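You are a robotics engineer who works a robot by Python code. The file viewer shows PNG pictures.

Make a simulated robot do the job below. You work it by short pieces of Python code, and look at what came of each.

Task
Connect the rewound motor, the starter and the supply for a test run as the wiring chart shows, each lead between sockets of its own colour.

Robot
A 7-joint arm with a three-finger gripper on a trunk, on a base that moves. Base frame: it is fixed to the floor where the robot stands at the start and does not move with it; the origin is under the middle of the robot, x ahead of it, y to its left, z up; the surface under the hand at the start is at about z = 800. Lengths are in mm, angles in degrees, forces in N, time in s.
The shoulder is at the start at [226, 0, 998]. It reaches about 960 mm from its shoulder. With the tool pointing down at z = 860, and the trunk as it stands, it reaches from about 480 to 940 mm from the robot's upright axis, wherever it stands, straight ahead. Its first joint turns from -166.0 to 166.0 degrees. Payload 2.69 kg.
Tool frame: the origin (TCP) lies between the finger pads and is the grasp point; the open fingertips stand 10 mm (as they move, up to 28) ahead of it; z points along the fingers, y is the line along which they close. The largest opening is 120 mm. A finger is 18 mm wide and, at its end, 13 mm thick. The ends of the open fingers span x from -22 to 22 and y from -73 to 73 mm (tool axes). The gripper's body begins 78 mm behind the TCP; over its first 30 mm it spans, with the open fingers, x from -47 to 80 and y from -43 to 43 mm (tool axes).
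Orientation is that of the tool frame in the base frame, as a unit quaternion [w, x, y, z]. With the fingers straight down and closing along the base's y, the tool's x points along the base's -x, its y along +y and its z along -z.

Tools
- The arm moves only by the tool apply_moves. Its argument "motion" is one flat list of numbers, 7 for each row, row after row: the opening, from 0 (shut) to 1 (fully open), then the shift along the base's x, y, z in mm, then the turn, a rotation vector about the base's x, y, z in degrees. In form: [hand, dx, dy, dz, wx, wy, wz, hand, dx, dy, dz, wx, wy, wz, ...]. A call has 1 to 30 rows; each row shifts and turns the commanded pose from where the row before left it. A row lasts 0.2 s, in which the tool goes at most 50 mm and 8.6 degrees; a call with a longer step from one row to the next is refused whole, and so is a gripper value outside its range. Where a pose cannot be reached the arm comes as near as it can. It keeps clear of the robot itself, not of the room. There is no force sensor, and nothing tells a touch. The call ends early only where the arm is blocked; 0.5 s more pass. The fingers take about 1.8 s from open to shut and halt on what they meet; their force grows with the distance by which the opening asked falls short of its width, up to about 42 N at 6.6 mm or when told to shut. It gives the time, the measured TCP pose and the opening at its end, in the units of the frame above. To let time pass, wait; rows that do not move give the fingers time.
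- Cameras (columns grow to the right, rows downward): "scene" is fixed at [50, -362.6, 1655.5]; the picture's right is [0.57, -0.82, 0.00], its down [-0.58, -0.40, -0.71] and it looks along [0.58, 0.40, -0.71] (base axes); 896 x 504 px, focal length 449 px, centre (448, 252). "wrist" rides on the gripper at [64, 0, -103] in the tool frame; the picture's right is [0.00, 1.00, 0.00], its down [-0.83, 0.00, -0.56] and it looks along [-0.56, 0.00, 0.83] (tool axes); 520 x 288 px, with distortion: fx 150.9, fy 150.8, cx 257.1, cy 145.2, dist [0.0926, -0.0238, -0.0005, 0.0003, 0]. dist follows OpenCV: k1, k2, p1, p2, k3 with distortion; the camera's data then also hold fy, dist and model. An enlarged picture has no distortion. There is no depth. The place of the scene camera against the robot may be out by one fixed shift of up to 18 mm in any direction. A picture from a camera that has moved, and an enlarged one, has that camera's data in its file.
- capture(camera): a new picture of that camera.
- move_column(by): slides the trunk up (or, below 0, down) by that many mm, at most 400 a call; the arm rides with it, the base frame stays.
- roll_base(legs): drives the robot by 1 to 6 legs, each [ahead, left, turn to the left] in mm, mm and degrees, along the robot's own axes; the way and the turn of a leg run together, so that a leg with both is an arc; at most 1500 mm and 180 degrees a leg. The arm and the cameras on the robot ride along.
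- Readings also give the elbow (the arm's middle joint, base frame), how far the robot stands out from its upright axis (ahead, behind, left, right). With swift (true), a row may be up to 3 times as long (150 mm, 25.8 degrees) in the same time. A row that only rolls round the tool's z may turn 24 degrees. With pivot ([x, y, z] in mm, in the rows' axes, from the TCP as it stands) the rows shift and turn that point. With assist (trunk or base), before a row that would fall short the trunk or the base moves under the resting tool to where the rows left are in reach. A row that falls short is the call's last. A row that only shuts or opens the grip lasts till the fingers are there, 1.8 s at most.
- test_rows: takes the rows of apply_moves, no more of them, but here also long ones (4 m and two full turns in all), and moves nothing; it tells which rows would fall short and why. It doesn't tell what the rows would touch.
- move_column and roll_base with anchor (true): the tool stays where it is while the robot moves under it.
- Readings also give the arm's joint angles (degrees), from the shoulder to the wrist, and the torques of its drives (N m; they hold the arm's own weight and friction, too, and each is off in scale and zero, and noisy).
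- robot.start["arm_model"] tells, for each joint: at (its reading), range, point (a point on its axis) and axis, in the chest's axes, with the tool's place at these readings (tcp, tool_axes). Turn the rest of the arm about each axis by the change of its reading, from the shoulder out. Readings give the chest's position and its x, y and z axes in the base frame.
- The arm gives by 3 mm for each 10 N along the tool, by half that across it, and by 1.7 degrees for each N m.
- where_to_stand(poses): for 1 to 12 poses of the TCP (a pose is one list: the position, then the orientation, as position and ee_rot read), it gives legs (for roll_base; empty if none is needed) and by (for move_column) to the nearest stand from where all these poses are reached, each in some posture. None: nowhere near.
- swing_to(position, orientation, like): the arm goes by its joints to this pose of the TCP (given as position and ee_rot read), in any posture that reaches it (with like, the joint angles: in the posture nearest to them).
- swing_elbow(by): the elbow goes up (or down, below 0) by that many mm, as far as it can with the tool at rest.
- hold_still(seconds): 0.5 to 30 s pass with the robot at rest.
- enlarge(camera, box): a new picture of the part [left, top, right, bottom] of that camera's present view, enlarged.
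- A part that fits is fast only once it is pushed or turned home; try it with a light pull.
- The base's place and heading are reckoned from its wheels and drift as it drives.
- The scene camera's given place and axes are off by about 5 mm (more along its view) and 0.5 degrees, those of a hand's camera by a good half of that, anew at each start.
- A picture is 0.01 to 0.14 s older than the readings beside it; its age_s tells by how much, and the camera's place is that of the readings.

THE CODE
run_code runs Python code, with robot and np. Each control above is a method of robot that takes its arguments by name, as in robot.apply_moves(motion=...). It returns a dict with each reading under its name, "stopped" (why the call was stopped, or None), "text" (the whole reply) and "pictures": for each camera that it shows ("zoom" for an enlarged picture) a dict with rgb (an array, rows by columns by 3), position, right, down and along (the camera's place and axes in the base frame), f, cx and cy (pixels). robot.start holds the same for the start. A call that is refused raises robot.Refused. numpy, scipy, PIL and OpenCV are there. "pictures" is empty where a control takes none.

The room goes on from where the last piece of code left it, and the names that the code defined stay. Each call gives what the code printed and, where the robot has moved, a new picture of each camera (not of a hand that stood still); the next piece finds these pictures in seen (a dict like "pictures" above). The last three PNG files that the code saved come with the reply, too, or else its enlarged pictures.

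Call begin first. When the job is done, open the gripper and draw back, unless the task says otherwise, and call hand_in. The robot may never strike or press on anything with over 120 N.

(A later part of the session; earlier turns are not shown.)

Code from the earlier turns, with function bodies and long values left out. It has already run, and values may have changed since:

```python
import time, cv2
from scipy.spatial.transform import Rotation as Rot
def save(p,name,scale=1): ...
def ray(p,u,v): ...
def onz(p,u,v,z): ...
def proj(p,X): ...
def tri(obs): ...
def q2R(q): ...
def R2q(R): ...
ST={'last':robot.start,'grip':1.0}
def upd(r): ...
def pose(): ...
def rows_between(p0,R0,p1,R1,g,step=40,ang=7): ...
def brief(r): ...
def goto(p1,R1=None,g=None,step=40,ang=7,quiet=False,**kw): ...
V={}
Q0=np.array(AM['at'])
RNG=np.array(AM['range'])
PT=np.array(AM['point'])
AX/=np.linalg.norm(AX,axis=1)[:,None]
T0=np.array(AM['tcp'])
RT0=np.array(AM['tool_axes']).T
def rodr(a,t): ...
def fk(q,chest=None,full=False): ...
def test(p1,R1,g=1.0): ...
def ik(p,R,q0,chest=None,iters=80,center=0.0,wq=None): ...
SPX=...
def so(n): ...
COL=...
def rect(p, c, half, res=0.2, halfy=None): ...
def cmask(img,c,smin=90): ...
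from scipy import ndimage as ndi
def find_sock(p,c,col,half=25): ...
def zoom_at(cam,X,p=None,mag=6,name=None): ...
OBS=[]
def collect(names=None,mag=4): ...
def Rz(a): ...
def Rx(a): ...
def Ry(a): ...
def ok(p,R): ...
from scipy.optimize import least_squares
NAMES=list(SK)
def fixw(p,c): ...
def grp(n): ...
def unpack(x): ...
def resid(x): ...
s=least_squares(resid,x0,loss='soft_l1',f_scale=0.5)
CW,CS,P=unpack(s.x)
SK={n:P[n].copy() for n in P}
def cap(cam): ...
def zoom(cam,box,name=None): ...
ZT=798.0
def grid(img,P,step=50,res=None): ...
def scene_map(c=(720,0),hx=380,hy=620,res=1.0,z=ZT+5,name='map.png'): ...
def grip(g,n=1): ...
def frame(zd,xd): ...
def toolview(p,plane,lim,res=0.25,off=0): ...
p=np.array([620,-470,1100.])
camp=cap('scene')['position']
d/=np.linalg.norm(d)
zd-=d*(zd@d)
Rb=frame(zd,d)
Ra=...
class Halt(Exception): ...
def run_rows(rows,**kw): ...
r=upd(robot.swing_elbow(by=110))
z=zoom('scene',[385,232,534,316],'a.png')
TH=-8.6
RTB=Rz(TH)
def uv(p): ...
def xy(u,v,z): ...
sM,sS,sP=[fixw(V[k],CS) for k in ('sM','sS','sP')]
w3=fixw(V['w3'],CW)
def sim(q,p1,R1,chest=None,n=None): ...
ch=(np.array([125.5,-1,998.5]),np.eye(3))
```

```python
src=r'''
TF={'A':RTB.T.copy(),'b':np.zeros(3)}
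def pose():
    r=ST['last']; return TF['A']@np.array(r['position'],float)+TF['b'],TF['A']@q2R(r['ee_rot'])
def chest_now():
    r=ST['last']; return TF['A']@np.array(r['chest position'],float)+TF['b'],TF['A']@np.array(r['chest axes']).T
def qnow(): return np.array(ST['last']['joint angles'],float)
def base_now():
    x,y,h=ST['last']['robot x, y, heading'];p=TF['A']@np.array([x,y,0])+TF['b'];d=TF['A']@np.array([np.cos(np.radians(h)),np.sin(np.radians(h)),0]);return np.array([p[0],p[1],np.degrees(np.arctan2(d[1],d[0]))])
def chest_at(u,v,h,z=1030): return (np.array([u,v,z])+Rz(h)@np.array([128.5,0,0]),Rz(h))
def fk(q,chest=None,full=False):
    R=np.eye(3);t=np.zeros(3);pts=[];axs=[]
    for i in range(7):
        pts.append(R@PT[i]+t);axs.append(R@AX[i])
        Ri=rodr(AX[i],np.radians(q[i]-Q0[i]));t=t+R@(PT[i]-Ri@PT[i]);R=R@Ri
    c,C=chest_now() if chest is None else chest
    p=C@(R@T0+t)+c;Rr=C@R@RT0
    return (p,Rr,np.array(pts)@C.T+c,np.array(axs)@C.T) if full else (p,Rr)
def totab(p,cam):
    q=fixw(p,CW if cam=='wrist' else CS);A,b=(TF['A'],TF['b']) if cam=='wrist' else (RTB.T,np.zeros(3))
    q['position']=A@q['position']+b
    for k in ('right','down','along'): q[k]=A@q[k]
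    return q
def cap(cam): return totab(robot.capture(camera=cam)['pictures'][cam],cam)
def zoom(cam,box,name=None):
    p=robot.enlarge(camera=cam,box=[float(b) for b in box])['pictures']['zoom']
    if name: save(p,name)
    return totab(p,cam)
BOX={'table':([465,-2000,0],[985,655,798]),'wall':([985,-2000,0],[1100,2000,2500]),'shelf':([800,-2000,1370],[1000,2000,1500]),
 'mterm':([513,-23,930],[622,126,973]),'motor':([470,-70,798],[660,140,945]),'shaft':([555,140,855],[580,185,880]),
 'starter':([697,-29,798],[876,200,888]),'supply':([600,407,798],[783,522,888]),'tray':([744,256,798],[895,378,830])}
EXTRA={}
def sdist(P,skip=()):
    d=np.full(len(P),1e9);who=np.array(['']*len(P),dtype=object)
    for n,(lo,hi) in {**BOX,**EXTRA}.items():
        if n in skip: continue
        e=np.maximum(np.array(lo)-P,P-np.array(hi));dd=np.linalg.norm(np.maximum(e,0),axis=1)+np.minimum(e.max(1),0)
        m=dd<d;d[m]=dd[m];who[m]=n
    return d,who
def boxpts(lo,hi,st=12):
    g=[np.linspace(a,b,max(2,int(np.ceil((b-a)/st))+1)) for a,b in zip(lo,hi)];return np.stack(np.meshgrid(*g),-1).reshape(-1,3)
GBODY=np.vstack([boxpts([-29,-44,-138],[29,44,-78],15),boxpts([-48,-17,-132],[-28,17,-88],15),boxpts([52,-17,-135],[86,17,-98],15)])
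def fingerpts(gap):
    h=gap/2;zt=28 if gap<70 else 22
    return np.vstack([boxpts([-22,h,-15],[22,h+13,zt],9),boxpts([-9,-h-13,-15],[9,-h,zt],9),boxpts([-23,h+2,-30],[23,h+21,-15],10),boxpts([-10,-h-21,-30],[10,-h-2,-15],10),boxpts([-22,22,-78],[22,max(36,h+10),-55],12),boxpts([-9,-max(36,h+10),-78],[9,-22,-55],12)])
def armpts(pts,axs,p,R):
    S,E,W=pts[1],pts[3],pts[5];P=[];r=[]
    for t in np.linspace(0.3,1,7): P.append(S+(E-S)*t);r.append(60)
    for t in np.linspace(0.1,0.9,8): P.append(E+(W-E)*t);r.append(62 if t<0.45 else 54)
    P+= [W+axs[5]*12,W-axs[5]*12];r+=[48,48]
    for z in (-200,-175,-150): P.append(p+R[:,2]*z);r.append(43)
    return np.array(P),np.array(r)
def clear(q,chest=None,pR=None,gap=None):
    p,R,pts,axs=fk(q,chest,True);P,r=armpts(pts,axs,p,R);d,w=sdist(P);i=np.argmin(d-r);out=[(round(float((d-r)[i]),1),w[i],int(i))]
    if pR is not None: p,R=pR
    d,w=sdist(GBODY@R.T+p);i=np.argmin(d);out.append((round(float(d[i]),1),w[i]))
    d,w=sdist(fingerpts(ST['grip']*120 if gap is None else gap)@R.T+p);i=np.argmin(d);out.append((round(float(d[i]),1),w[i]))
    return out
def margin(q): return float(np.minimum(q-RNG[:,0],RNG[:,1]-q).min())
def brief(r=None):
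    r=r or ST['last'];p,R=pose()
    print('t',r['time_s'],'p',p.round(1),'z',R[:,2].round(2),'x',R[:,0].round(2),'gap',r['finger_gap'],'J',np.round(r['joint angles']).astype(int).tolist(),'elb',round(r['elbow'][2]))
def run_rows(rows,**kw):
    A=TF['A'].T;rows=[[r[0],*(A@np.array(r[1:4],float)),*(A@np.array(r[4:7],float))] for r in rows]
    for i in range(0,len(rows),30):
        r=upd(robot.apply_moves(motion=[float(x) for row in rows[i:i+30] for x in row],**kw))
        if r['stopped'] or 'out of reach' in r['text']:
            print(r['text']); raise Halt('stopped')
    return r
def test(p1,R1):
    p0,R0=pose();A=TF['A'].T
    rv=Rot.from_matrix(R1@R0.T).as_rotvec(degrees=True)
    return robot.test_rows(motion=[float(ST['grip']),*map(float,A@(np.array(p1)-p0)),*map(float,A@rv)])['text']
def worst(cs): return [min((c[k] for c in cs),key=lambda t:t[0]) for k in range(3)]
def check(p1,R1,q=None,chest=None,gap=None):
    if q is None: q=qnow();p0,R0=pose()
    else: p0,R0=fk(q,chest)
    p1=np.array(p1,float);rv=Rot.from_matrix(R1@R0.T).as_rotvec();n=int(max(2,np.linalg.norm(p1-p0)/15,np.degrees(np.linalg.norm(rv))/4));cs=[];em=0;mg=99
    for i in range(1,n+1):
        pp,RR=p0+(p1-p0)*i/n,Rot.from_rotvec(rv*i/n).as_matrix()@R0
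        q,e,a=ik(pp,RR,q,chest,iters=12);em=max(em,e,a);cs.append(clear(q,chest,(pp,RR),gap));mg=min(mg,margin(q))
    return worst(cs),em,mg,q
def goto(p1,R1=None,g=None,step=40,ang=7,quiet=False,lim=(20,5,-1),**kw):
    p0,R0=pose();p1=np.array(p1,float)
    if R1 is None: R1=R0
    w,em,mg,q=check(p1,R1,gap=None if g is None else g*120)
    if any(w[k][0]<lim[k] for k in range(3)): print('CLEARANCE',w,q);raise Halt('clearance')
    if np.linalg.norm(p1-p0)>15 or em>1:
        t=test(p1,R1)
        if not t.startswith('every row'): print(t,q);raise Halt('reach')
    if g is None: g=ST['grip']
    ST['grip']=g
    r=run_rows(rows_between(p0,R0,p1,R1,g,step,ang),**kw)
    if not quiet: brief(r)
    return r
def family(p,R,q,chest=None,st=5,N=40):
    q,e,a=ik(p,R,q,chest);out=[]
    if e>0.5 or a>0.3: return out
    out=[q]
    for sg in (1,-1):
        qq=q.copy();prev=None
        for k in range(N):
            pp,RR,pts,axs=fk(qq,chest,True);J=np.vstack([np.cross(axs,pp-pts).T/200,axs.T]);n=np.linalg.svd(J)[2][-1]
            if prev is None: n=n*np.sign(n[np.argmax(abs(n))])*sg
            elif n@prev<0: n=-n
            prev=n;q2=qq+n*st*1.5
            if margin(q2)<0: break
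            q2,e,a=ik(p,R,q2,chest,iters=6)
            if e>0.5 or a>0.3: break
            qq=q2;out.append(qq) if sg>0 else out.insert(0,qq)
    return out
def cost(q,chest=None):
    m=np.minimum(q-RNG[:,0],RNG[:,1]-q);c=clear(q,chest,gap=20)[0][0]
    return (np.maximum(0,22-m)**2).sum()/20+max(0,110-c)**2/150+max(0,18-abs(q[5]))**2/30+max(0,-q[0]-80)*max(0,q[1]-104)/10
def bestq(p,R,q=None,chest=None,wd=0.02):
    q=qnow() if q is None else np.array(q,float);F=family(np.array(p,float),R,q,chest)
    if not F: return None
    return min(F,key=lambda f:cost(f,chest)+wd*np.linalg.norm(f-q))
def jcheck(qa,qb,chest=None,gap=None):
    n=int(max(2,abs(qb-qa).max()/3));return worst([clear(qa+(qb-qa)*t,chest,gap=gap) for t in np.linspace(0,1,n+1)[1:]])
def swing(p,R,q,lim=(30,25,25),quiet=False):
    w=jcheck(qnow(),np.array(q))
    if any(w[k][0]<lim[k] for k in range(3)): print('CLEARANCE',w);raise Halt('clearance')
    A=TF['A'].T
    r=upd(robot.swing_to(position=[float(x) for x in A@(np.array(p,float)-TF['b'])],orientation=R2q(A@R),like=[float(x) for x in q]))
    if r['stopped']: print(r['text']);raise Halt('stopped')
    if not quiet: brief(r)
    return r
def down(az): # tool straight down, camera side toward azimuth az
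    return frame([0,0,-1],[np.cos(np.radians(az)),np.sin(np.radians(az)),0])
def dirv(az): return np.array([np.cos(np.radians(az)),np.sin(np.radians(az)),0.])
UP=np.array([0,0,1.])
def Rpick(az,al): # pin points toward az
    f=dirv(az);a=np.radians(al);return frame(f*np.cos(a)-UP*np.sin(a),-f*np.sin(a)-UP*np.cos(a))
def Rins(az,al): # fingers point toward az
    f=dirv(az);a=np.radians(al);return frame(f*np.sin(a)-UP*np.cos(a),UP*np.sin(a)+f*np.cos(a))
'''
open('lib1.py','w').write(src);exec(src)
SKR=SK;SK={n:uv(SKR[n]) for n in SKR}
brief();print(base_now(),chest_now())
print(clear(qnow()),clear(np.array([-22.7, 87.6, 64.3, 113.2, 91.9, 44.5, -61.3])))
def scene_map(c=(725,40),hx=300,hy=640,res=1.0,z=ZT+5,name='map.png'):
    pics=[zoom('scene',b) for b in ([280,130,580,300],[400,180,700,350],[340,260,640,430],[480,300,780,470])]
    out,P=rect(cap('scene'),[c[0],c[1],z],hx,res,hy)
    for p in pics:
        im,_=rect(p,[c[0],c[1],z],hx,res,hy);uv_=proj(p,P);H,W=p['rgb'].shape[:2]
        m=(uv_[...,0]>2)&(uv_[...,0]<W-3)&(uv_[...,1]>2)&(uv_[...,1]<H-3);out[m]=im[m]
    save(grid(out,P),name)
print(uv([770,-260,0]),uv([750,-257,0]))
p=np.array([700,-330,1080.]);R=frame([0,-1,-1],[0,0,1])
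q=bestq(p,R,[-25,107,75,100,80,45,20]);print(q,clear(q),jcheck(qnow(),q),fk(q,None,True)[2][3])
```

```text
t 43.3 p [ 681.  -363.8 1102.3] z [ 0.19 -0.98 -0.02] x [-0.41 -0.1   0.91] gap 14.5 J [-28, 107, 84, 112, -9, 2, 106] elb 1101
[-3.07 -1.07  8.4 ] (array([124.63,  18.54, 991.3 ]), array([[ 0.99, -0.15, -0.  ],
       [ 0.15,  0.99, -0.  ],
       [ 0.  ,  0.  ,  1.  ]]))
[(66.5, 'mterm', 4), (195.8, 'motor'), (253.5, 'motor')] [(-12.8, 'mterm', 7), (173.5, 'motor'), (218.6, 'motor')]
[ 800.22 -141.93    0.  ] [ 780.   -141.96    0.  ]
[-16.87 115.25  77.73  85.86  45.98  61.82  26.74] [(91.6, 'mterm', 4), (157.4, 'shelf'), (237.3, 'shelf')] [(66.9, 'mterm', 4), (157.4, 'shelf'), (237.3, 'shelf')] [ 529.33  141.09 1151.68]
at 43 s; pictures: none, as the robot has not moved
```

```python
r=upd(robot.move_column(by=38));brief();print(r['trunk travel left (down, up)'],r['chest position'])
q=bestq(p,R,[-25,107,75,100,80,45,20]);print(q)
r=swing(p,R,q);print(r['text'])
p2=np.array([770,-175,960.]);R2=Rpick(90,78)
q2=bestq(p2,R2);print(q2,clear(q2),check(p2,R2))
```

```text
t 44.5 p [ 681.9 -363.3 1138.9] z [ 0.19 -0.98 -0.02] x [-0.41 -0.1   0.91] gap 14.5 J [-28, 107, 84, 112, -9, 2, 106] elb 1138
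[-606.0, 7.0] [126.6, 0.6, 1028.3]
[-17.04 109.47  76.66  89.81  52.95  60.78  23.98]
t 46.6 p [ 699.5 -329.6 1082.1] z [-0.   -0.71 -0.71] x [-0.   -0.71  0.71] gap 14.5 J [-17, 109, 76, 90, 53, 61, 24] elb 1152
time_s: 46.6
position: [642.3, -430.5, 1082.1]
ee_rot: [-0.291, -0.602, 0.701, -0.248]
finger_gap: 14.5
joint angles: [-17.0, 109.1, 76.3, 89.6, 53.1, 61.4, 24.0]
joint torques: [0.39, 16.92, -8.15, -2.21, -0.52, -1.15, 0.11]
elbow: [558.6, 65.2, 1152.4]
trunk travel left (down, up): [-606.0, 7.0]
robot x, y, heading: [-3.2, -0.6, -0.2]
stands out: [718.0, 306.0, 306.0, 464.0]
chest position: [125.6, -1.1, 1028.5]
chest axes: [[1.0, 0.0, 0.0001], [0.0, 1.0, 0.0], [-0.0001, 0.0, 1.0]]
[ -3.37 112.    94.79  71.6   73.92 102.84  31.65] [(98.7, 'mterm', 3), (149.8, 'motor'), (118.9, 'motor')] ([(87.4, 'shelf', 15), (149.8, 'motor'), (118.9, 'motor')], np.float64(7.70135967802907e-08), 5.919503638728983, array([ -2.35, 117.8 , 103.38,  71.6 ,  66.12,  97.32,  33.69]))
at 47 s; pictures: scene, wrist
```

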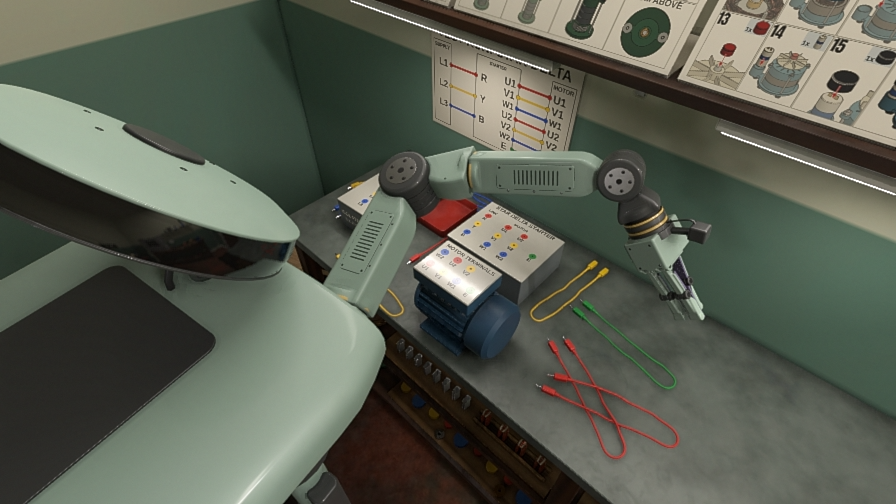

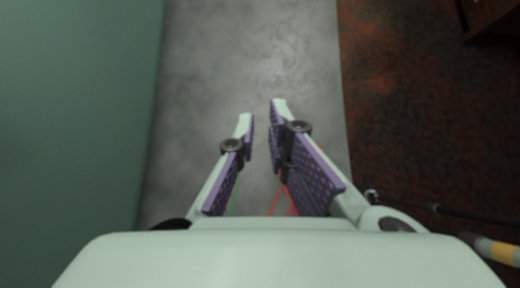

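```python
def move(p,R,qref=None,**kw):
    p=np.array(p,float);q=bestq(p,R,qref)
    if q is None: raise Halt('no ik')
    return swing(p,R,q,**kw)
grip(60/120)
move([795,-175,900],Rpick(84,78))
upd(robot.hold_still(seconds=0.5))
w=cap('wrist');c=np.array([795,-147,ZT+6.5])
zw=zoom_at('wrist',c,w,4,'a.png');zs=zoom_at('scene',c,None,6,'b.png')
im,P_=rect(zw,c,35,0.1,50);save(grid(im,P_,10),'c.png')
```

```text
t 49.1 p [ 794.7 -175.4  899.8] z [ 0.02  0.2  -0.98] x [-0.1  -0.97 -0.2 ] gap 60.2 J [-1, 112, 107, 70, 70, 92, 40] elb 1157
at 50 s; pictures: scene, wrist, a.png, b.png, c.png
```

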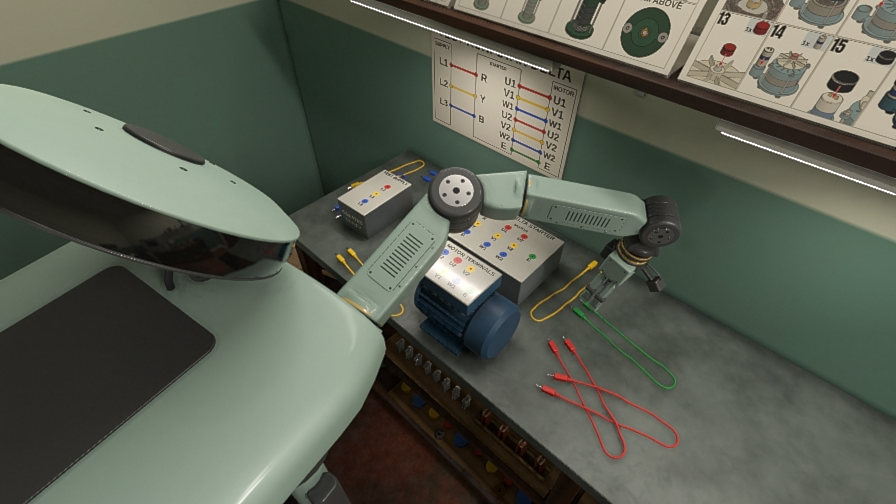

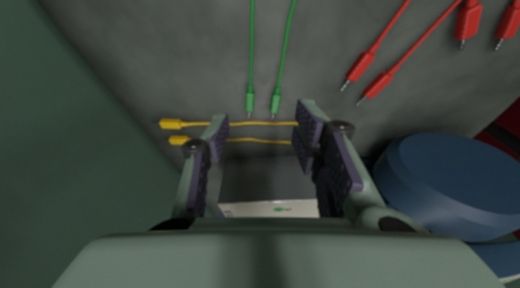

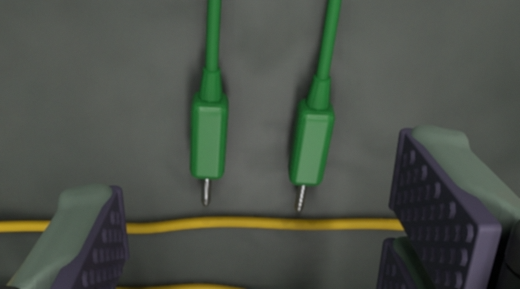

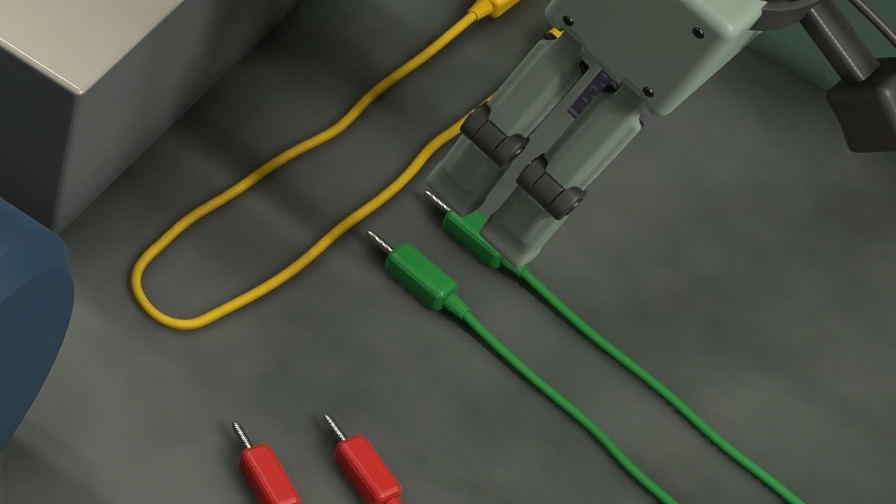

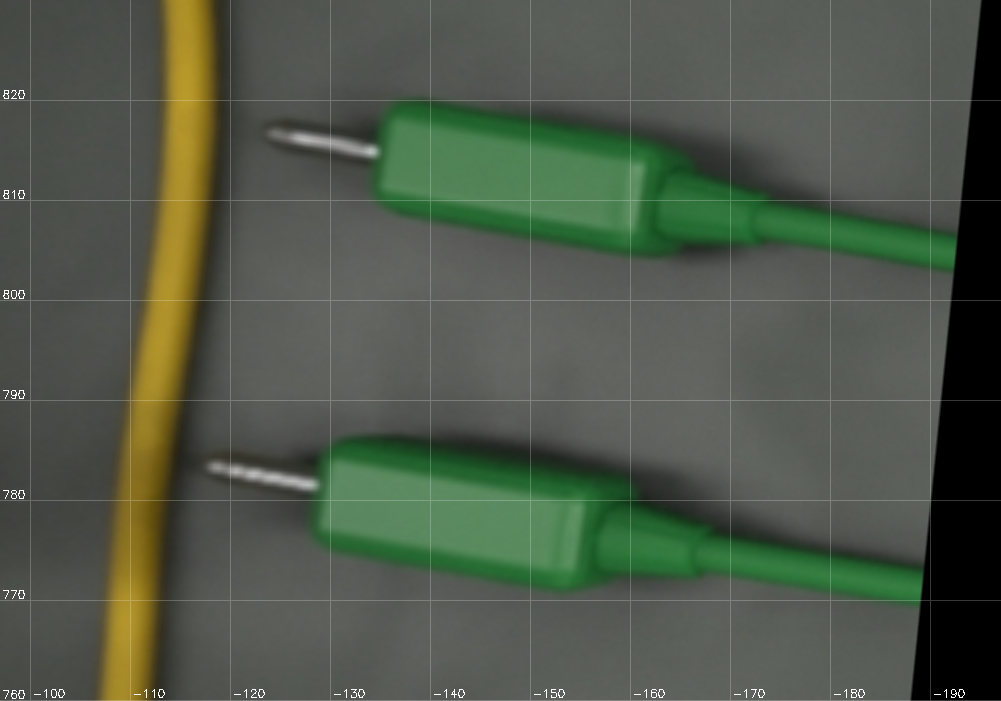

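```python
print(tri([(zs,368,231),(zw,299.5,211.5)]),tri([(zs,426,191),(zw,205.5,206)]))
print(tri([(zs,469,317),(zw,323,79)]))
im,P_=rect(zs,[780,-140,ZT+5.5],20,0.08,40);save(grid(im,P_,10),'a.png')
def find_plugs(p,c,col,half=45,z=None,res=0.2,show=None):
    z=ZT+5.5 if z is None else z
    img,P=rect(p,[c[0],c[1],z],half,res);m=cmask(img,col,70 if col!='y' else 100)
    k=lambda r:cv2.getStructuringElement(cv2.MORPH_ELLIPSE,(int(2*r/res)|1,)*2)
    m=cv2.morphologyEx(m.astype(np.uint8),cv2.MORPH_CLOSE,k(0.8))
    b=cv2.morphologyEx(m,cv2.MORPH_OPEN,k(4.4));lab,n=ndi.label(b);out=[]
    for i in range(1,n+1):
        mm=lab==i;a=mm.sum()*res*res
        if not 200<a<650: continue
        X=P[mm][:,:2];cen=X.mean(0);ax=np.linalg.svd(X-cen,full_matrices=False)[2][0]
        D=P[...,:2]-cen;s_=D@ax;t_=D@[-ax[1],ax[0]]
        if (m[(s_>15)&(s_<30)&(abs(t_)<4)]).mean()>(m[(s_<-15)&(s_>-30)&(abs(t_)<4)]).mean(): ax=-ax
        s_=(X-cen)@ax;t_=(X-cen)@[-ax[1],ax[0]]
        out.append(dict(c=np.r_[cen,z],az=float(np.degrees(np.arctan2(ax[1],ax[0]))),L=round(float(np.ptp(s_)),1),W=round(float(np.ptp(t_[abs(s_)<5])),1),a=round(a)))
    out.sort(key=lambda o:np.linalg.norm(o['c'][:2]-np.array(c[:2])))
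    if show:
        for o in out:
            f=dirv(o['az']);g=np.cross(UP,f);pts=[o['c']+f*s+g*t for s,t in [(13,5.5),(-13,5.5),(-13,-5.5),(13,-5.5),(13,0),(27,0),(13,0),(13,5.5)]]
            px=np.array([[(P[0,0,1]-q[1])/res,(P[0,0,0]-q[0])/res] for q in pts]).astype(np.int32);cv2.polylines(img,[px],False,(255,0,255),1)
        save(img,show)
    return out
print(find_plugs(zw,c,'g',show='b.png'));print(find_plugs(zs,c,'g',show='c.png'))
```

```text
(array([ 782.89, -117.83,  804.56]), [0.4899414154966127, 0.4899414154967562]) (array([ 816.46, -123.86,  804.52]), [0.7077026055918366, 0.7077026055917014])
(array([ 774.12, -167.84,  804.19]), [1.4438595945206056, 1.4438595945206043])
[{'c': array([ 778.47, -144.46,  803.5 ]), 'az': 81.58337816671357, 'L': 34.4, 'W': 13.0, 'a': 396}, {'c': array([ 812.14, -150.75,  803.5 ]), 'az': 79.83042281178471, 'L': 34.6, 'W': 12.3, 'a': 390}]
[{'c': array([ 778.65, -145.99,  803.5 ]), 'az': 76.33513479526593, 'L': 35.2, 'W': 17.7, 'a': 520}]
at 50 s; pictures: a.png, b.png, c.png
```

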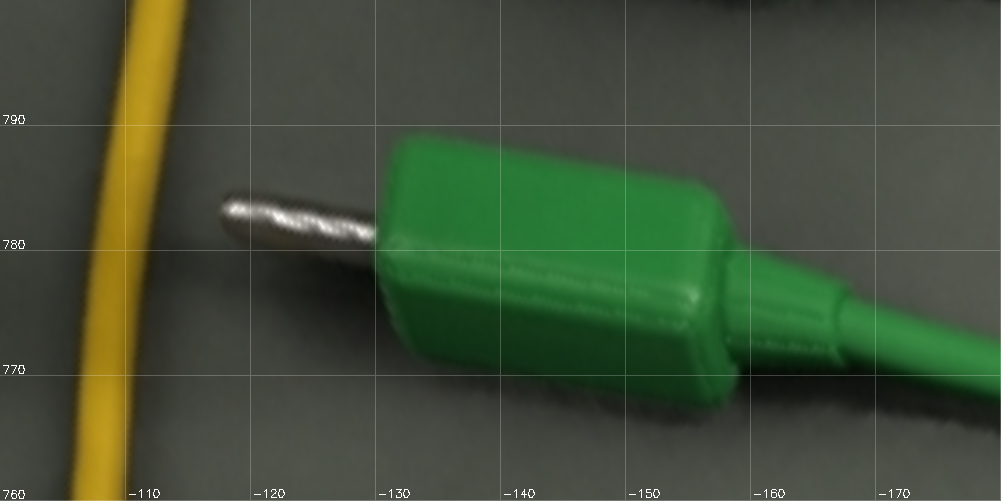

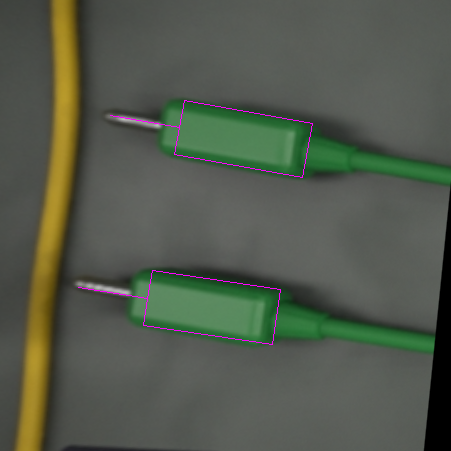

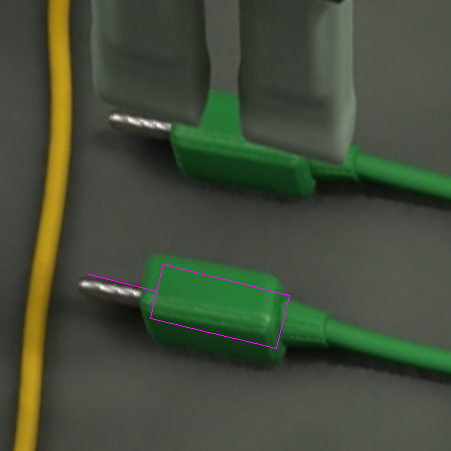

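```python
src2=r'''
PD=dict(L=26.,W=12.,r=2.,pin=14.,cl=11.,r1=3.7,r2=2.7)
_sph=np.array([[np.cos(a)*np.cos(b),np.sin(a)*np.cos(b),np.sin(b)] for b in np.radians([-90,-60,-30,0,30,60,90]) for a in np.radians(np.arange(0,360,30))])
_cir=np.array([[0,np.cos(a),np.sin(a)] for a in np.radians(np.arange(0,360,20))])
# plug frame: origin at centre of the body's front face, +x toward the pin tip
def plug_parts(d=None):
    d=d or PD;h=d['W']/2-d['r']
    body=np.vstack([np.array([x,y,z])+_sph*d['r'] for x in (-d['r'],-d['L']+d['r']) for y in (-h,h) for z in (-h,h)])
    cone=np.vstack([_cir*d['r1']+[-d['L'],0,0],_cir*d['r2']+[-d['L']-d['cl'],0,0]])
    pin=np.vstack([_cir*2,_sph*2+[d['pin']-2,0,0]])
    return body,cone,pin
def hull(px): return cv2.convexHull(px.astype(np.float32))[:,0].astype(float)
def samp(h,n):
    h=np.vstack([h,h[:1]]);s=np.r_[0,np.cumsum(np.linalg.norm(np.diff(h,axis=0),axis=1))];t=np.linspace(0,s[-1],n,endpoint=False)
    return np.c_[np.interp(t,s,h[:,0]),np.interp(t,s,h[:,1])]
def softmask(img,col):
    f=img.astype(float)+4;R_,G,B=f[...,0],f[...,1],f[...,2]
    if col=='r': s=(R_-np.maximum(G,B));th=0.28
    elif col=='g': s=(G-np.maximum(R_,B));th=0.28
    elif col=='b': s=(B-np.maximum(R_,G));th=0.28
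    else: s=(np.minimum(R_,G*1.25)-B);th=0.38
    return (s/f.max(2)>th)&(s>(16 if col!='y' else 32))
def sdf(p,col):
    m=softmask(p['rgb'],col).astype(np.uint8);m=cv2.morphologyEx(m,cv2.MORPH_CLOSE,np.ones((3,3),np.uint8))
    lab,n=ndi.label(1-m);sz=np.bincount(lab.ravel());m[(sz[lab]<400)&(lab>0)]=1
    return ndi.gaussian_filter(ndi.distance_transform_edt(1-m)-ndi.distance_transform_edt(m),0.8)
def outline(p,o,R,d=None):
    # silhouette points in plug frame
    body,cone,pin=plug_parts(d);out=[]
    hs=[];
    for X in (body,cone):
        px=proj(p,X@R.T+o).astype(np.float32);idx=cv2.convexHull(px,returnPoints=False)[:,0];hs.append((X[idx],px[idx]))
    for k,(X,px) in enumerate(hs):
        X=np.vstack([X,X[:1]]);pp=np.vstack([px,px[:1]]);s=np.r_[0,np.cumsum(np.linalg.norm(np.diff(pp,axis=0),axis=1))];t=np.linspace(0,s[-1],70 if k==0 else 24,endpoint=False)
        Y=np.c_[[np.interp(t,s,X[:,i]) for i in range(3)]].T;py=proj(p,Y@R.T+o)
        oth=hs[1-k][1]
        for y,q in zip(Y,py):
            if cv2.pointPolygonTest(oth,(float(q[0]),float(q[1])),True)>-2: continue
            if k==1 and y[0]<-(d or PD)['L']-(d or PD)['cl']+0.7: continue
            out.append(y)
    return np.array(out)
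def fit_plug(pics,col,par,x0,prior=None,scales=(2,0.7,0.3),d=None):
    S=[sdf(p,col) for p in pics];x=np.array(x0,float)
    for sc in scales:
        o,R=par(x);Ys=[outline(p,o,R,d) for p in pics]
        def res(x):
            o,R=par(x);out=[]
            for p,s,Y in zip(pics,S,Ys):
                px=proj(p,Y@R.T+o);k=((o-p['position'])@p['along'])/p['f']
                out.append(ndi.map_coordinates(s,[px[:,1],px[:,0]],order=1,mode='nearest')*k)
            if prior is not None: out.append(prior(x))
            return np.concatenate(out)
        r=least_squares(res,x,loss='cauchy',f_scale=sc,diff_step=None,x_scale=1.0,jac=lambda x:np.array([(res(x+e*0.15)-res(x-e*0.15))/0.3 for e in np.eye(len(x))]).T);x=r.x
    return x,float((abs(r.fun)<0.5).mean())
def draw_plug(p,o,R,img=None,k=2,color=(255,0,255)):
    if img is None: img=cv2.resize(np.ascontiguousarray(p['rgb']),None,fx=k,fy=k,interpolation=cv2.INTER_CUBIC)
    for X in plug_parts():
        h=hull((proj(p,X@R.T+o)+0.5)*k-0.5);cv2.polylines(img,[(h*16).astype(np.int32)],True,color,1,cv2.LINE_AA,4)
    return img
def crop(img,c,w,h):
    x0=int(np.clip(c[0]-w/2,0,max(0,img.shape[1]-w)));y0=int(np.clip(c[1]-h/2,0,max(0,img.shape[0]-h)));return img[y0:y0+h,x0:x0+w]
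def side(*ims):
    H=max(i.shape[0] for i in ims);return np.hstack([np.pad(i,((0,H-i.shape[0]),(0,4),(0,0))) for i in ims])
ZP=804.3
def fit_table(p,col,o,az,z=None):
    z=ZP if z is None else z
    par=lambda x:(np.array([x[0],x[1],z]),Rz(x[2]))
    x,qual=fit_plug([p],col,par,[o[0],o[1],az]);return par(x)[0],float(x[2]),qual
'''
open('lib2.py','w').write(src2);exec(src2)
for L in (25,26,27,28):
  for W in (11.5,12,12.5):
    PD.update(L=L,W=W)
    print(L,W,fit_table(zw,'g',[781,-131],81),fit_table(zs,'g',[781,-131],81))
PD.update(L=26,W=12)
o,az,_=fit_table(zw,'g',[781,-131],81);o2,az2,_=fit_table(zs,'g',[781,-131],81)
save(side(crop(draw_plug(zw,o,Rz(az),k=3),proj(zw,o-dirv(az)*12)*3,400,600),crop(draw_plug(zs,o2,Rz(az2),k=4),proj(zs,o-dirv(az)*12)*4,600,600)),'a.png')
```

```text
25 11.5 (array([ 781.1 , -131.54,  804.3 ]), 79.64503420439989, 0.75) (array([ 780.14, -131.71,  804.3 ]), 80.08640946678796, 0.821917808219178)
25 12 (array([ 780.46, -131.42,  804.3 ]), 80.75998263354326, 0.5633802816901409) (array([ 779.49, -131.77,  804.3 ]), 81.19338473451488, 0.5342465753424658)
25 12.5 (array([ 780.34, -131.6 ,  804.3 ]), 81.6379403799114, 0.3888888888888889) (array([ 779.03, -131.96,  804.3 ]), 81.0080590814415, 0.527027027027027)
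26 11.5 (array([ 781.05, -131.78,  804.3 ]), 79.97073519050964, 0.8055555555555556) (array([ 780.19, -131.73,  804.3 ]), 79.80636254784753, 0.8918918918918919)
26 12 (array([ 780.67, -131.52,  804.3 ]), 80.98091079572069, 0.5277777777777778) (array([ 779.57, -131.82,  804.3 ]), 80.49989220265753, 0.5945945945945946)
26 12.5 (array([ 780.02, -131.46,  804.3 ]), 81.85890326958577, 0.4794520547945205) (array([ 778.96, -131.94,  804.3 ]), 81.39401527192535, 0.581081081081081)
27 11.5 (array([ 781.  , -131.29,  804.3 ]), 80.33420257431483, 0.9305555555555556) (array([ 780.25, -131.72,  804.3 ]), 79.51166595241156, 0.9594594594594594)
27 12 (array([ 780.4 , -131.23,  804.3 ]), 81.26125804875701, 0.5833333333333334) (array([ 779.58, -131.78,  804.3 ]), 80.48871605593351, 0.6621621621621622)
27 12.5 (array([ 779.99, -131.34,  804.3 ]), 81.88803677104517, 0.4861111111111111) (array([ 778.98, -131.82,  804.3 ]), 81.52517159519863, 0.5733333333333334)
28 11.5 (array([ 780.96, -131.22,  804.3 ]), 80.45993462277431, 0.7671232876712328) (array([ 780.28, -131.62,  804.3 ]), 79.51112115872037, 0.9054054054054054)
28 12 (array([ 780.39, -131.29,  804.3 ]), 81.34931896544245, 0.5138888888888888) (array([ 779.57, -131.72,  804.3 ]), 80.56988644380147, 0.581081081081081)
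28 12.5 (array([ 779.98, -131.37,  804.3 ]), 82.00835136807511, 0.4305555555555556) (array([ 781.5 , -131.61,  804.3 ]), 77.52340381734722, 0.43243243243243246)
at 50 s; pictures: a.png
```

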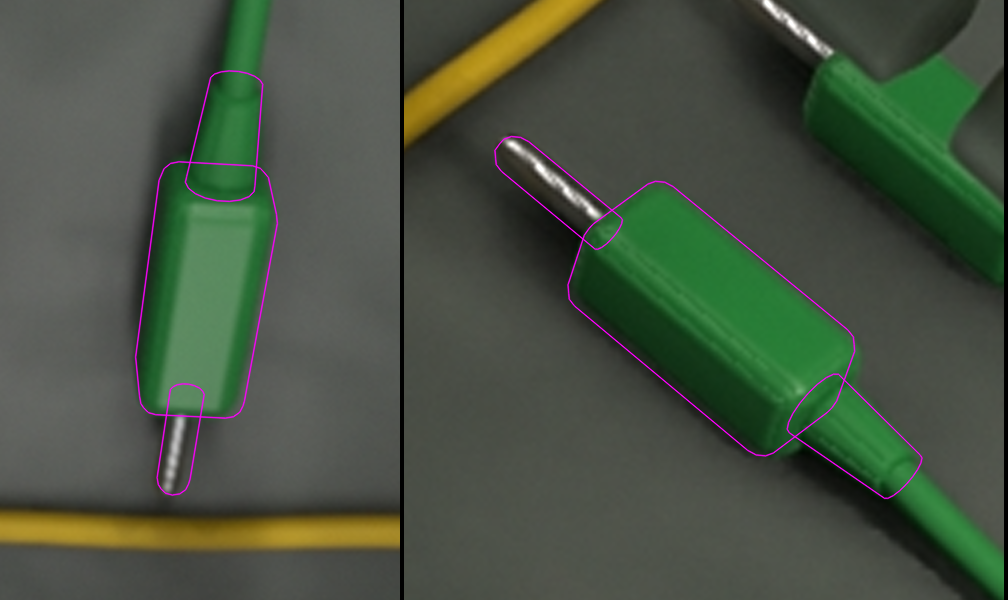

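```python
PD.update(L=27,W=11.1,r=1.8,cl=9.5,r1=3.5,r2=2.6);ZP=804.0;ZT=798.5
def settle(p,R,tol=0.5,it=4,g=None):
    p=np.array(p,float)
    for i in range(it):
        p0,R0=pose();e=p-p0;rv=Rot.from_matrix(R@R0.T).as_rotvec(degrees=True)
        if np.linalg.norm(e)<tol and np.linalg.norm(rv)<0.4: break
        if np.linalg.norm(e)>12: print(e);raise Halt('far')
        run_rows([[ST['grip'],*e,*rv],[ST['grip'],0,0,0,0,0,0]])
    p0,R0=pose();return p0-p
def grasp_pose(o,az,al=78,s0=40,t0=1.2):
    R=Rpick(az,al);C=np.array([o[0],o[1],o[2]-5.5+t0])-dirv(az)*s0
    return C-R@[22,0,28],R
def draw_fingers(p,img,k=2):
    tp,tR=pose();h=ST['last']['finger_gap']/2
    for x0,x1,y in [(-22,-4,h),(4,22,h),(-9,9,-h)]:
        X=np.array([[x0,y,-15],[x0,y,28],[x1,y,28],[x1,y,-15]])@tR.T+tp
        cv2.polylines(img,[(((proj(p,X)+0.5)*k-0.5)*16).astype(np.int32)],True,(0,255,255),1,cv2.LINE_AA,4)
    return img
o,az,ql=fit_table(zw,'g',[781,-131],81);print(o,az,ql)
gp,gR=grasp_pose(o,az);print(gp)
grip(28/120)
goto(gp-gR[:,2]*25,gR);print(settle(gp-gR[:,2]*25,gR))
zw=zoom_at('wrist',o-dirv(az)*15+[0,0,8],None,4)
o,az,ql=fit_table(zw,'g',o,az);print(o,az,ql)
save(draw_fingers(zw,draw_plug(zw,o,Rz(az))),'a.png')
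zs=zoom_at('scene',o,None,6);save(crop(draw_fingers(zs,draw_plug(zs,o,Rz(az))),proj(zs,o+[0,-10,20])*2,900,600),'b.png')
```

```text
[ 781.02 -131.13  804.  ] 79.95829170762684 0.9166666666666666
[ 776.78 -155.06  831.66]
t 51.5 p [ 775.2 -159.6  856.9] z [ 0.04  0.21 -0.98] x [-0.17 -0.96 -0.21] gap 28.0 J [-6, 111, 107, 80, 73, 87, 39] elb 1146
[ 1.13 -0.13  0.98]
[ 781.39 -133.19  804.  ] 79.37926219014325 0.7464788732394366
at 54 s; pictures: scene, wrist, a.png, b.png
```

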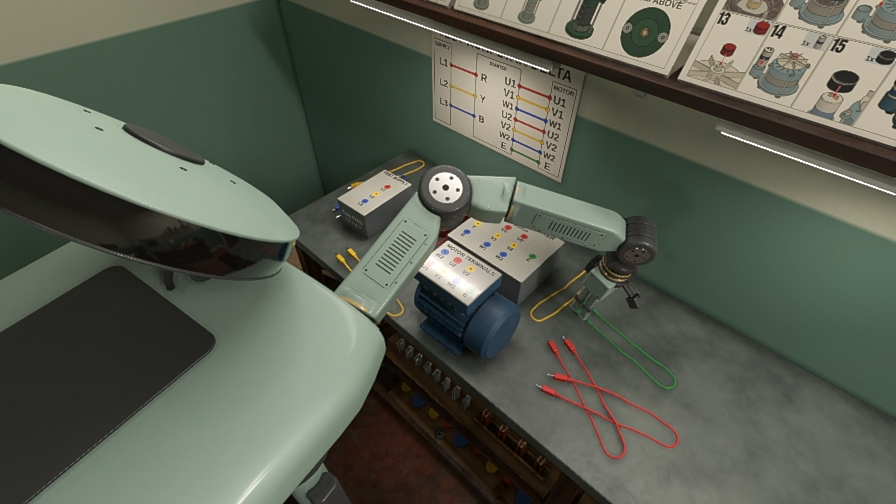

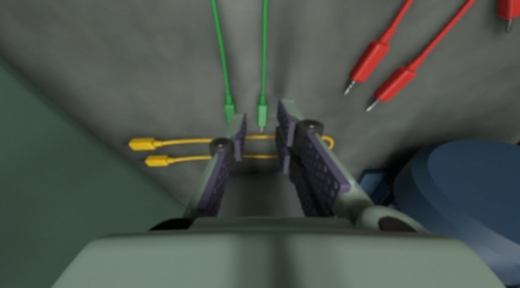

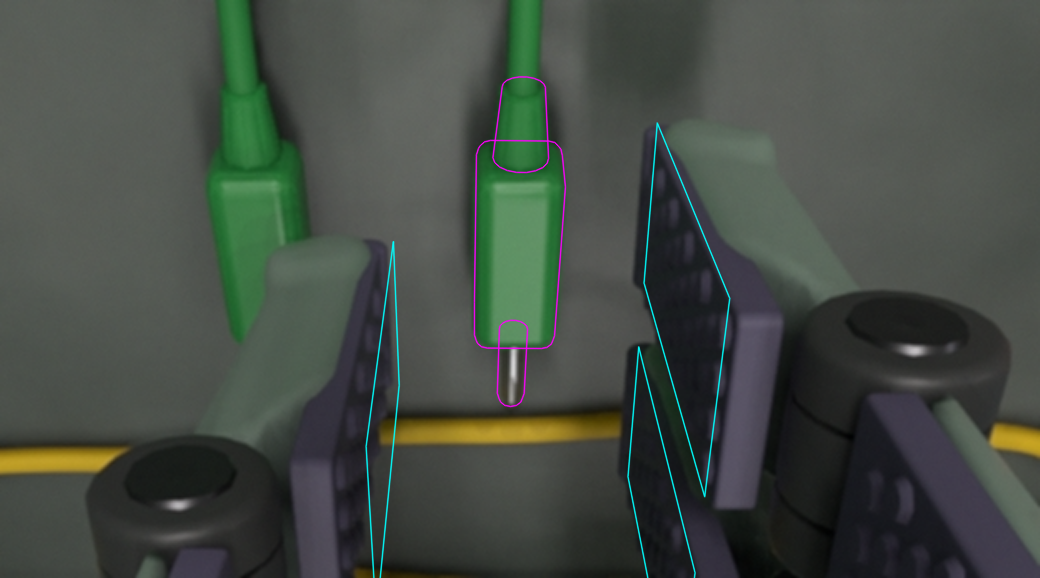

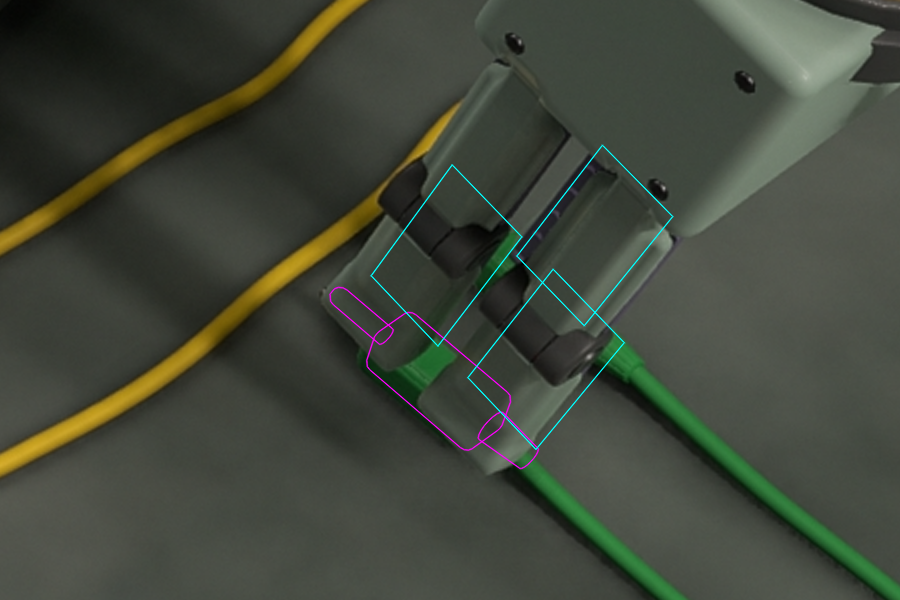

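```python
def probe():
    z=zoom_at('wrist',o-dirv(az)*15+[0,0,8],None,5);o_,a_,ql=fit_table(z,'g',o,az);p,R=pose()
    print('read',(p-pref).round(2),'plug',(o_-o).round(2),round(a_,1),'rot',Rot.from_matrix(R@gR.T).as_rotvec(degrees=True).round(2),'chest',ST['last']['chest position'])
pref=pose()[0];probe()
upd(robot.hold_still(seconds=1));probe()
g=ST['grip']
for d in [(0,0,0),(-1,0,0),(-1,0,0),(1,0,0),(1,0,0),(0,1,0),(0,1,0),(0,-1,0),(0,-1,0),(0,0,-1),(0,0,-1),(0,0,1),(0,0,1)]:
    run_rows([[g,*d,0,0,0]]);print(d,(pose()[0]-pref).round(2),end=' | ');upd(robot.hold_still(seconds=0.5));probe()
```

```text
read [0. 0. 0.] plug [0.08 0.03 0.  ] 79.3 rot [-0.4  -0.09  0.06] chest [125.7, -1.1, 1028.5]
read [-0.2  -0.03  0.  ] plug [0.14 0.31 0.  ] 79.1 rot [-0.4  -0.09  0.06] chest [125.6, -1.1, 1028.5]
(0, 0, 0) [-0.2  -0.03  0.  ] | read [-0.2  -0.03 -0.1 ] plug [0.12 0.25 0.  ] 79.1 rot [-0.4  -0.09  0.06] chest [125.6, -1.1, 1028.5]
(-1, 0, 0) [-1.13 -0.57  0.3 ] | read [-1.13 -0.57  0.2 ] plug [-0.35  1.06  0.  ] 79.5 rot [-0.4  -0.09  0.06] chest [125.6, -1.1, 1028.5]
(-1, 0, 0) [-2.21 -0.74  1.6 ] | read [-2.31 -0.75  1.5 ] plug [0.46 1.03 0.  ] 79.6 rot [-0.4  -0.09  0.06] chest [125.6, -1.1, 1028.5]
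(1, 0, 0) [-2.29  0.46  0.2 ] | read [-2.31  0.56  0.1 ] plug [-0.81  1.26  0.  ] 79.7 rot [-0.4  -0.09  0.06] chest [125.6, -1.1, 1028.5]
(1, 0, 0) [-0.17 -0.23  0.  ] | read [-0.27 -0.24 -0.1 ] plug [-0.01  1.88  0.  ] 78.9 rot [-0.4  -0.09  0.06] chest [125.6, -1.1, 1028.5]
(0, 1, 0) [-1.73  0.75 -0.9 ] | read [-1.72  0.65 -1.1 ] plug [0.09 0.04 0.  ] 79.7 rot [-0.4  -0.09  0.06] chest [125.6, -1.1, 1028.5]
(0, 1, 0) [-1.96  2.94 -0.4 ] | read [-1.95  2.84 -0.2 ] plug [-0.47  1.32  0.  ] 79.6 rot [-0.4  -0.09  0.06] chest [125.6, -1.1, 1028.5]
(0, -1, 0) [-1.85  2.86 -0.3 ] | read [-1.93  2.74 -0.3 ] plug [-0.5   1.34  0.  ] 79.6 rot [-0.4  -0.09  0.06] chest [125.6, -1.1, 1028.5]
(0, -1, 0) [ 0.66  1.01 -1.  ] | read [ 0.63  1.21 -1.  ] plug [-0.85  2.1   0.  ] 79.1 rot [-0.4  -0.09  0.06] chest [125.6, -1.1, 1028.5]
(0, 0, -1) [-0.23  0.87 -2.1 ] | read [-0.23  0.87 -2.2 ] plug [0.22 0.86 0.  ] 78.9 rot [-0.4  -0.09  0.06] chest [125.6, -1.1, 1028.5]
(0, 0, -1) [-1.32  0.   -3.8 ] | read [-1.22  0.02 -3.8 ] plug [0.03 1.43 0.  ] 79.1 rot [-0.4  -0.09  0.06] chest [125.6, -1.1, 1028.5]
(0, 0, 1) [-1.38 -0.21 -0.3 ] | read [-1.38 -0.21 -0.3 ] plug [-1.09  0.69  0.  ] 79.8 rot [-0.4  -0.09  0.06] chest [125.6, -1.1, 1028.5]
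(0, 0, 1) [-0.37 -0.87 -1.1 ] | read [-0.37 -0.87 -0.9 ] plug [0.25 0.48 0.  ] 78.7 rot [-0.4  -0.09  0.06] chest [125.6, -1.1, 1028.5]
at 68 s; pictures: scene, wrist, 292_zoom.png, 296_zoom.png, 300_zoom.png
```

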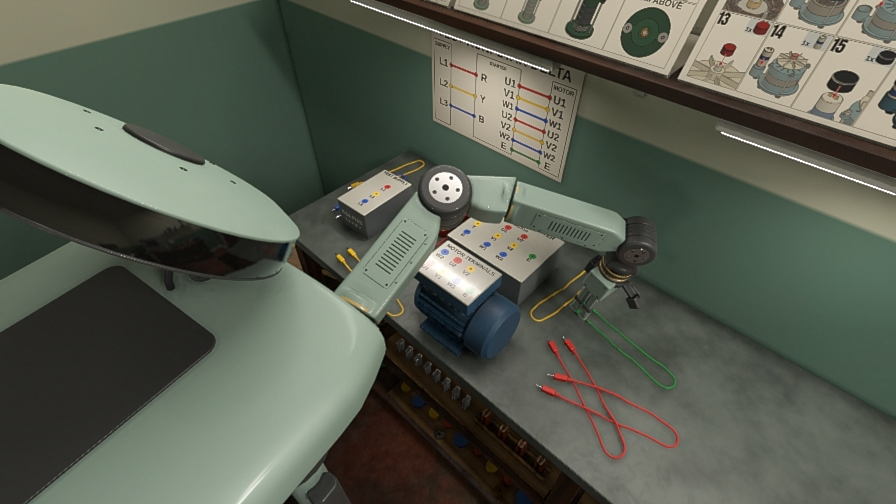

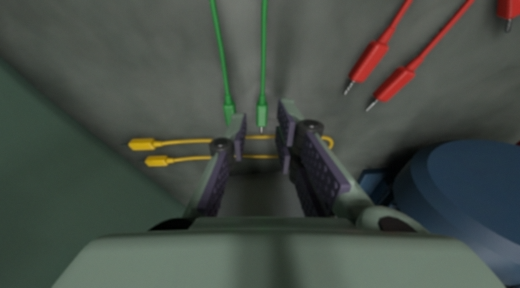

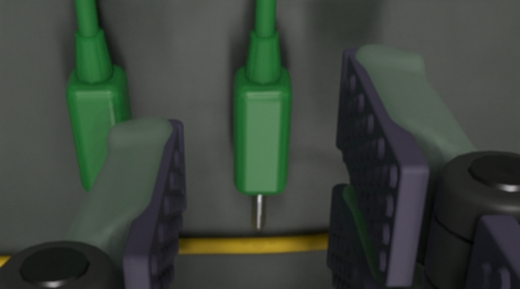

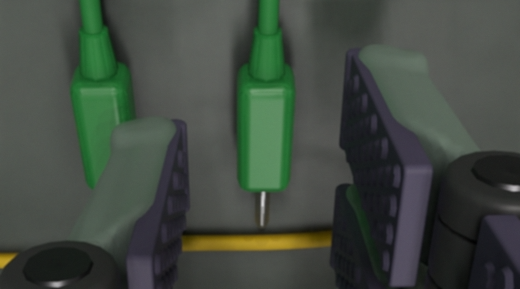

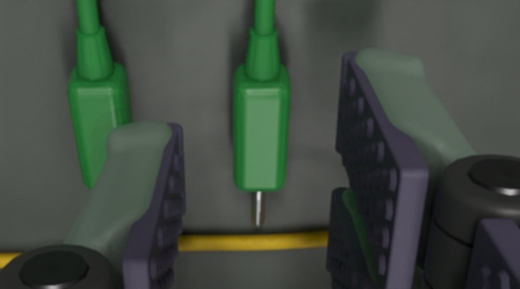

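```python
E=[]
for o_ in OBS:
    p=fixw(o_['pic'],CW);E.append(np.r_[o_['tR'].T@(p['position']-o_['tp']),Rot.from_matrix(o_['tR'].T@np.array([p['right'],p['down'],p['along']]).T).as_rotvec(degrees=True)])
E=np.unique(np.round(E,3),axis=0);print(E)
CAMP=E[:,:3].mean(0);CAMR=Rot.from_rotvec(E[:,3:].mean(0),degrees=True).as_matrix()
def at(p,tp,tR):
    q=dict(p);q['position']=tp+tR@CAMP;q['right'],q['down'],q['along']=(tR@CAMR).T;return q
pref,Rref=pose()
def probe():
    z=at(zoom('wrist',[210,85,314,143]),pref,Rref);o_,a_,ql=fit_table(z,'g',o,az);return o_,a_
o0,_=probe();cum=np.zeros(3)
for d in [(-1,0,0),(-1,0,0),(1,0,0),(1,0,0),(0,1,0),(0,1,0),(0,-1,0),(0,-1,0),(0,0,-1),(0,0,-1),(0,0,1),(0,0,1),(0.5,0,0),(-0.5,0,0)]:
    run_rows([[g,*d,0,0,0]]);cum+=d;o_,a_=probe();print(cum,'true(u, v+kz)',(o0-o_).round(2)[:2],round(a_,1),'read',(pose()[0]-pref).round(1))
save(cap('wrist'),'a.png')
```

```text
[[  59.67   -4.76 -101.43  -26.69  -26.62   86.91]
 [  60.     -2.86 -100.25  -26.56  -26.6    87.02]
 [  60.27   -6.28 -101.15  -26.86  -26.46   87.15]
 [  60.6    -2.96 -100.12  -26.77  -26.53   87.03]
 [  60.88   -6.2  -100.14  -26.7   -26.49   86.93]
 [  61.59   -5.53 -101.32  -26.75  -26.35   86.95]
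 [  61.96   -5.18 -100.53  -26.82  -26.46   87.06]
 [  62.     -6.13  -99.82  -26.86  -26.55   87.01]
 [  63.75   -4.04 -100.31  -26.83  -26.57   86.94]]
[-1.  0.  0.] true(u, v+kz) [-1.43 -0.04] 79.7 read [-2.3  1.3  0.4]
[-2.  0.  0.] true(u, v+kz) [-1.99 -0.24] 79.8 read [-2.5  0.2  0.5]
[-1.  0.  0.] true(u, v+kz) [-0.98 -0.5 ] 79.8 read [-1.  -0.1  0.9]
[0. 0. 0.] true(u, v+kz) [ 0.16 -0.61] 79.3 read [-0.8  0.2  0.7]
[0. 1. 0.] true(u, v+kz) [0.38 1.3 ] 79.6 read [-0.3  1.8  1.2]
[0. 2. 0.] true(u, v+kz) [0.63 1.46] 79.6 read [-0.2  1.8  1. ]
[0. 1. 0.] true(u, v+kz) [-0.06  0.93] 79.4 read [0.4 0.4 0.8]
[0. 0. 0.] true(u, v+kz) [-0.56  0.21] 79.9 read [-2.   0.8  1.7]
[ 0.  0. -1.] true(u, v+kz) [ 0.22 -0.97] 79.3 read [0.2 0.2 0.1]
[ 0.  0. -2.] true(u, v+kz) [ 0.14 -1.47] 79.1 read [-0.4 -0.3 -1.2]
[ 0.  0. -1.] true(u, v+kz) [ 0.68 -0.99] 79.4 read [ 0.2  0.3 -0.2]
[0. 0. 0.] true(u, v+kz) [1.08 0.04] 79.6 read [0.5 0.6 1.5]
[0.5 0.  0. ] true(u, v+kz) [0.63 0.12] 79.3 read [-0.2  0.9  1.2]
[0. 0. 0.] true(u, v+kz) [-0.25  0.18] 79.3 read [-1.1  1.   1.5]
at 74 s; pictures: scene, wrist, a.png
```

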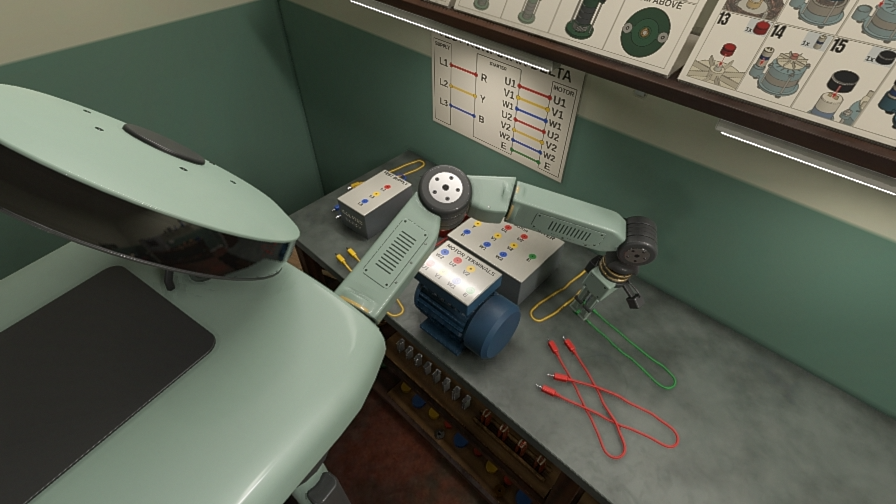

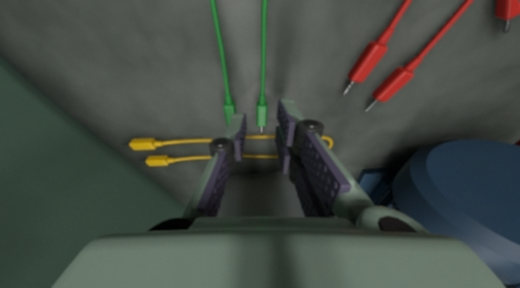

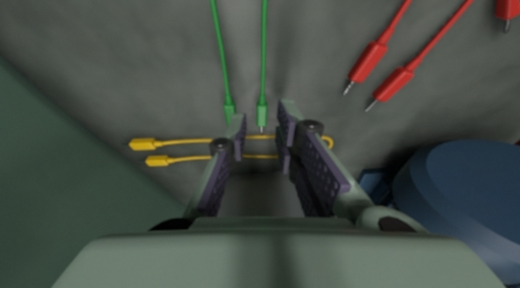

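```python
poses=[];
for o_ in OBS:
    k=[i for i,t in enumerate(poses) if np.linalg.norm(t-o_['tp'])<1]
    if not k: poses.append(o_['tp']);k=[len(poses)-1]
    o_['k']=k[0]
NP=len(poses);nS=len(NAMES)
def resid2(x,mode):
    cw,cs,P=unpack(x);dl=x[15+2*nS:].reshape(NP,6);out=[]
    cp=CAMP+cw[:3];cR=CAMR@Rot.from_rotvec(cw[3:],degrees=True).as_matrix()
    for o_ in OBS:
        tR=Rot.from_rotvec(dl[o_['k'],3:],degrees=True).as_matrix()@o_['tR'];p=dict(o_['pic']);p['position']=o_['tp']+dl[o_['k'],:3]+tR@cp;p['right'],p['down'],p['along']=(tR@cR).T
        X=P[o_['n']];d=(X-p['position'])@p['along'];out+=list((proj(p,X)-o_['uv'])*d/p['f']/0.15)
    for n in NAMES:
        k,u,v=SPX[n];p=fixw(V[k],cs);X=P[n];d=(X-p['position'])@p['along'];out+=list((proj(p,X)-[u,v])*d/p['f']/0.15)
    out+=list(dl[:,:3].ravel()/0.6)+list(dl[:,3:].ravel()/0.1)+list(cw[:3]/4)+list(cw[3:]/0.4)+list(cs[:3]/12)+list(cs[3:]/0.5)
    return np.array(out)
x0=np.r_[np.zeros(6),s.x[6:],np.zeros(NP*6)]
s2=least_squares(resid2,x0,args=(0,),loss='soft_l1',f_scale=2)
cw,cs,P2=unpack(s2.x);print(CAMP+cw[:3],cw[3:],cs,CS,s2.x[12:15]);print(s2.x[15+2*nS:].reshape(NP,6));print(s2.fun[:2*len(OBS)].std()*0.15)
for n in ['mU1','mE','R','sE','L1','L3']: print(n,P2[n]-SKR[n])
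```

```text
[  61.31   -3.89 -101.85] [ 0.04 -0.1  -0.01] [-2.3   4.   -2.53 -0.29  0.36  0.13] [-1.32  3.28  0.13 -0.3   0.29  0.1 ] [973.19 888.2  888.68]
[[-0.11  0.03 -0.49  0.05  0.01 -0.09]
 [ 0.47 -0.27 -1.21 -0.03  0.03 -0.06]
 [-0.38  0.62  1.14  0.02 -0.04  0.02]
 [ 0.12 -0.79  0.51 -0.01  0.02 -0.02]
 [ 0.02  0.14 -0.05  0.03 -0.02  0.04]
 [-0.12  0.16  0.01  0.01  0.01  0.01]
 [ 0.29  0.57  0.26  0.02 -0.02  0.04]
 [-0.21 -0.84 -0.12 -0.1   0.04  0.04]
 [-0.04  0.21 -0.09  0.01 -0.   -0.01]]
0.04184420729525734
mU1 [-0.98 -0.75  0.38]
mE [-1.1  -1.05  0.38]
R [-0.8  -0.99  0.41]
sE [-0.88 -1.32  0.41]
L1 [-0.44 -0.77  0.65]
L3 [-1.07 -1.15  0.65]
at 74 s; pictures: none, as the robot has not moved
```

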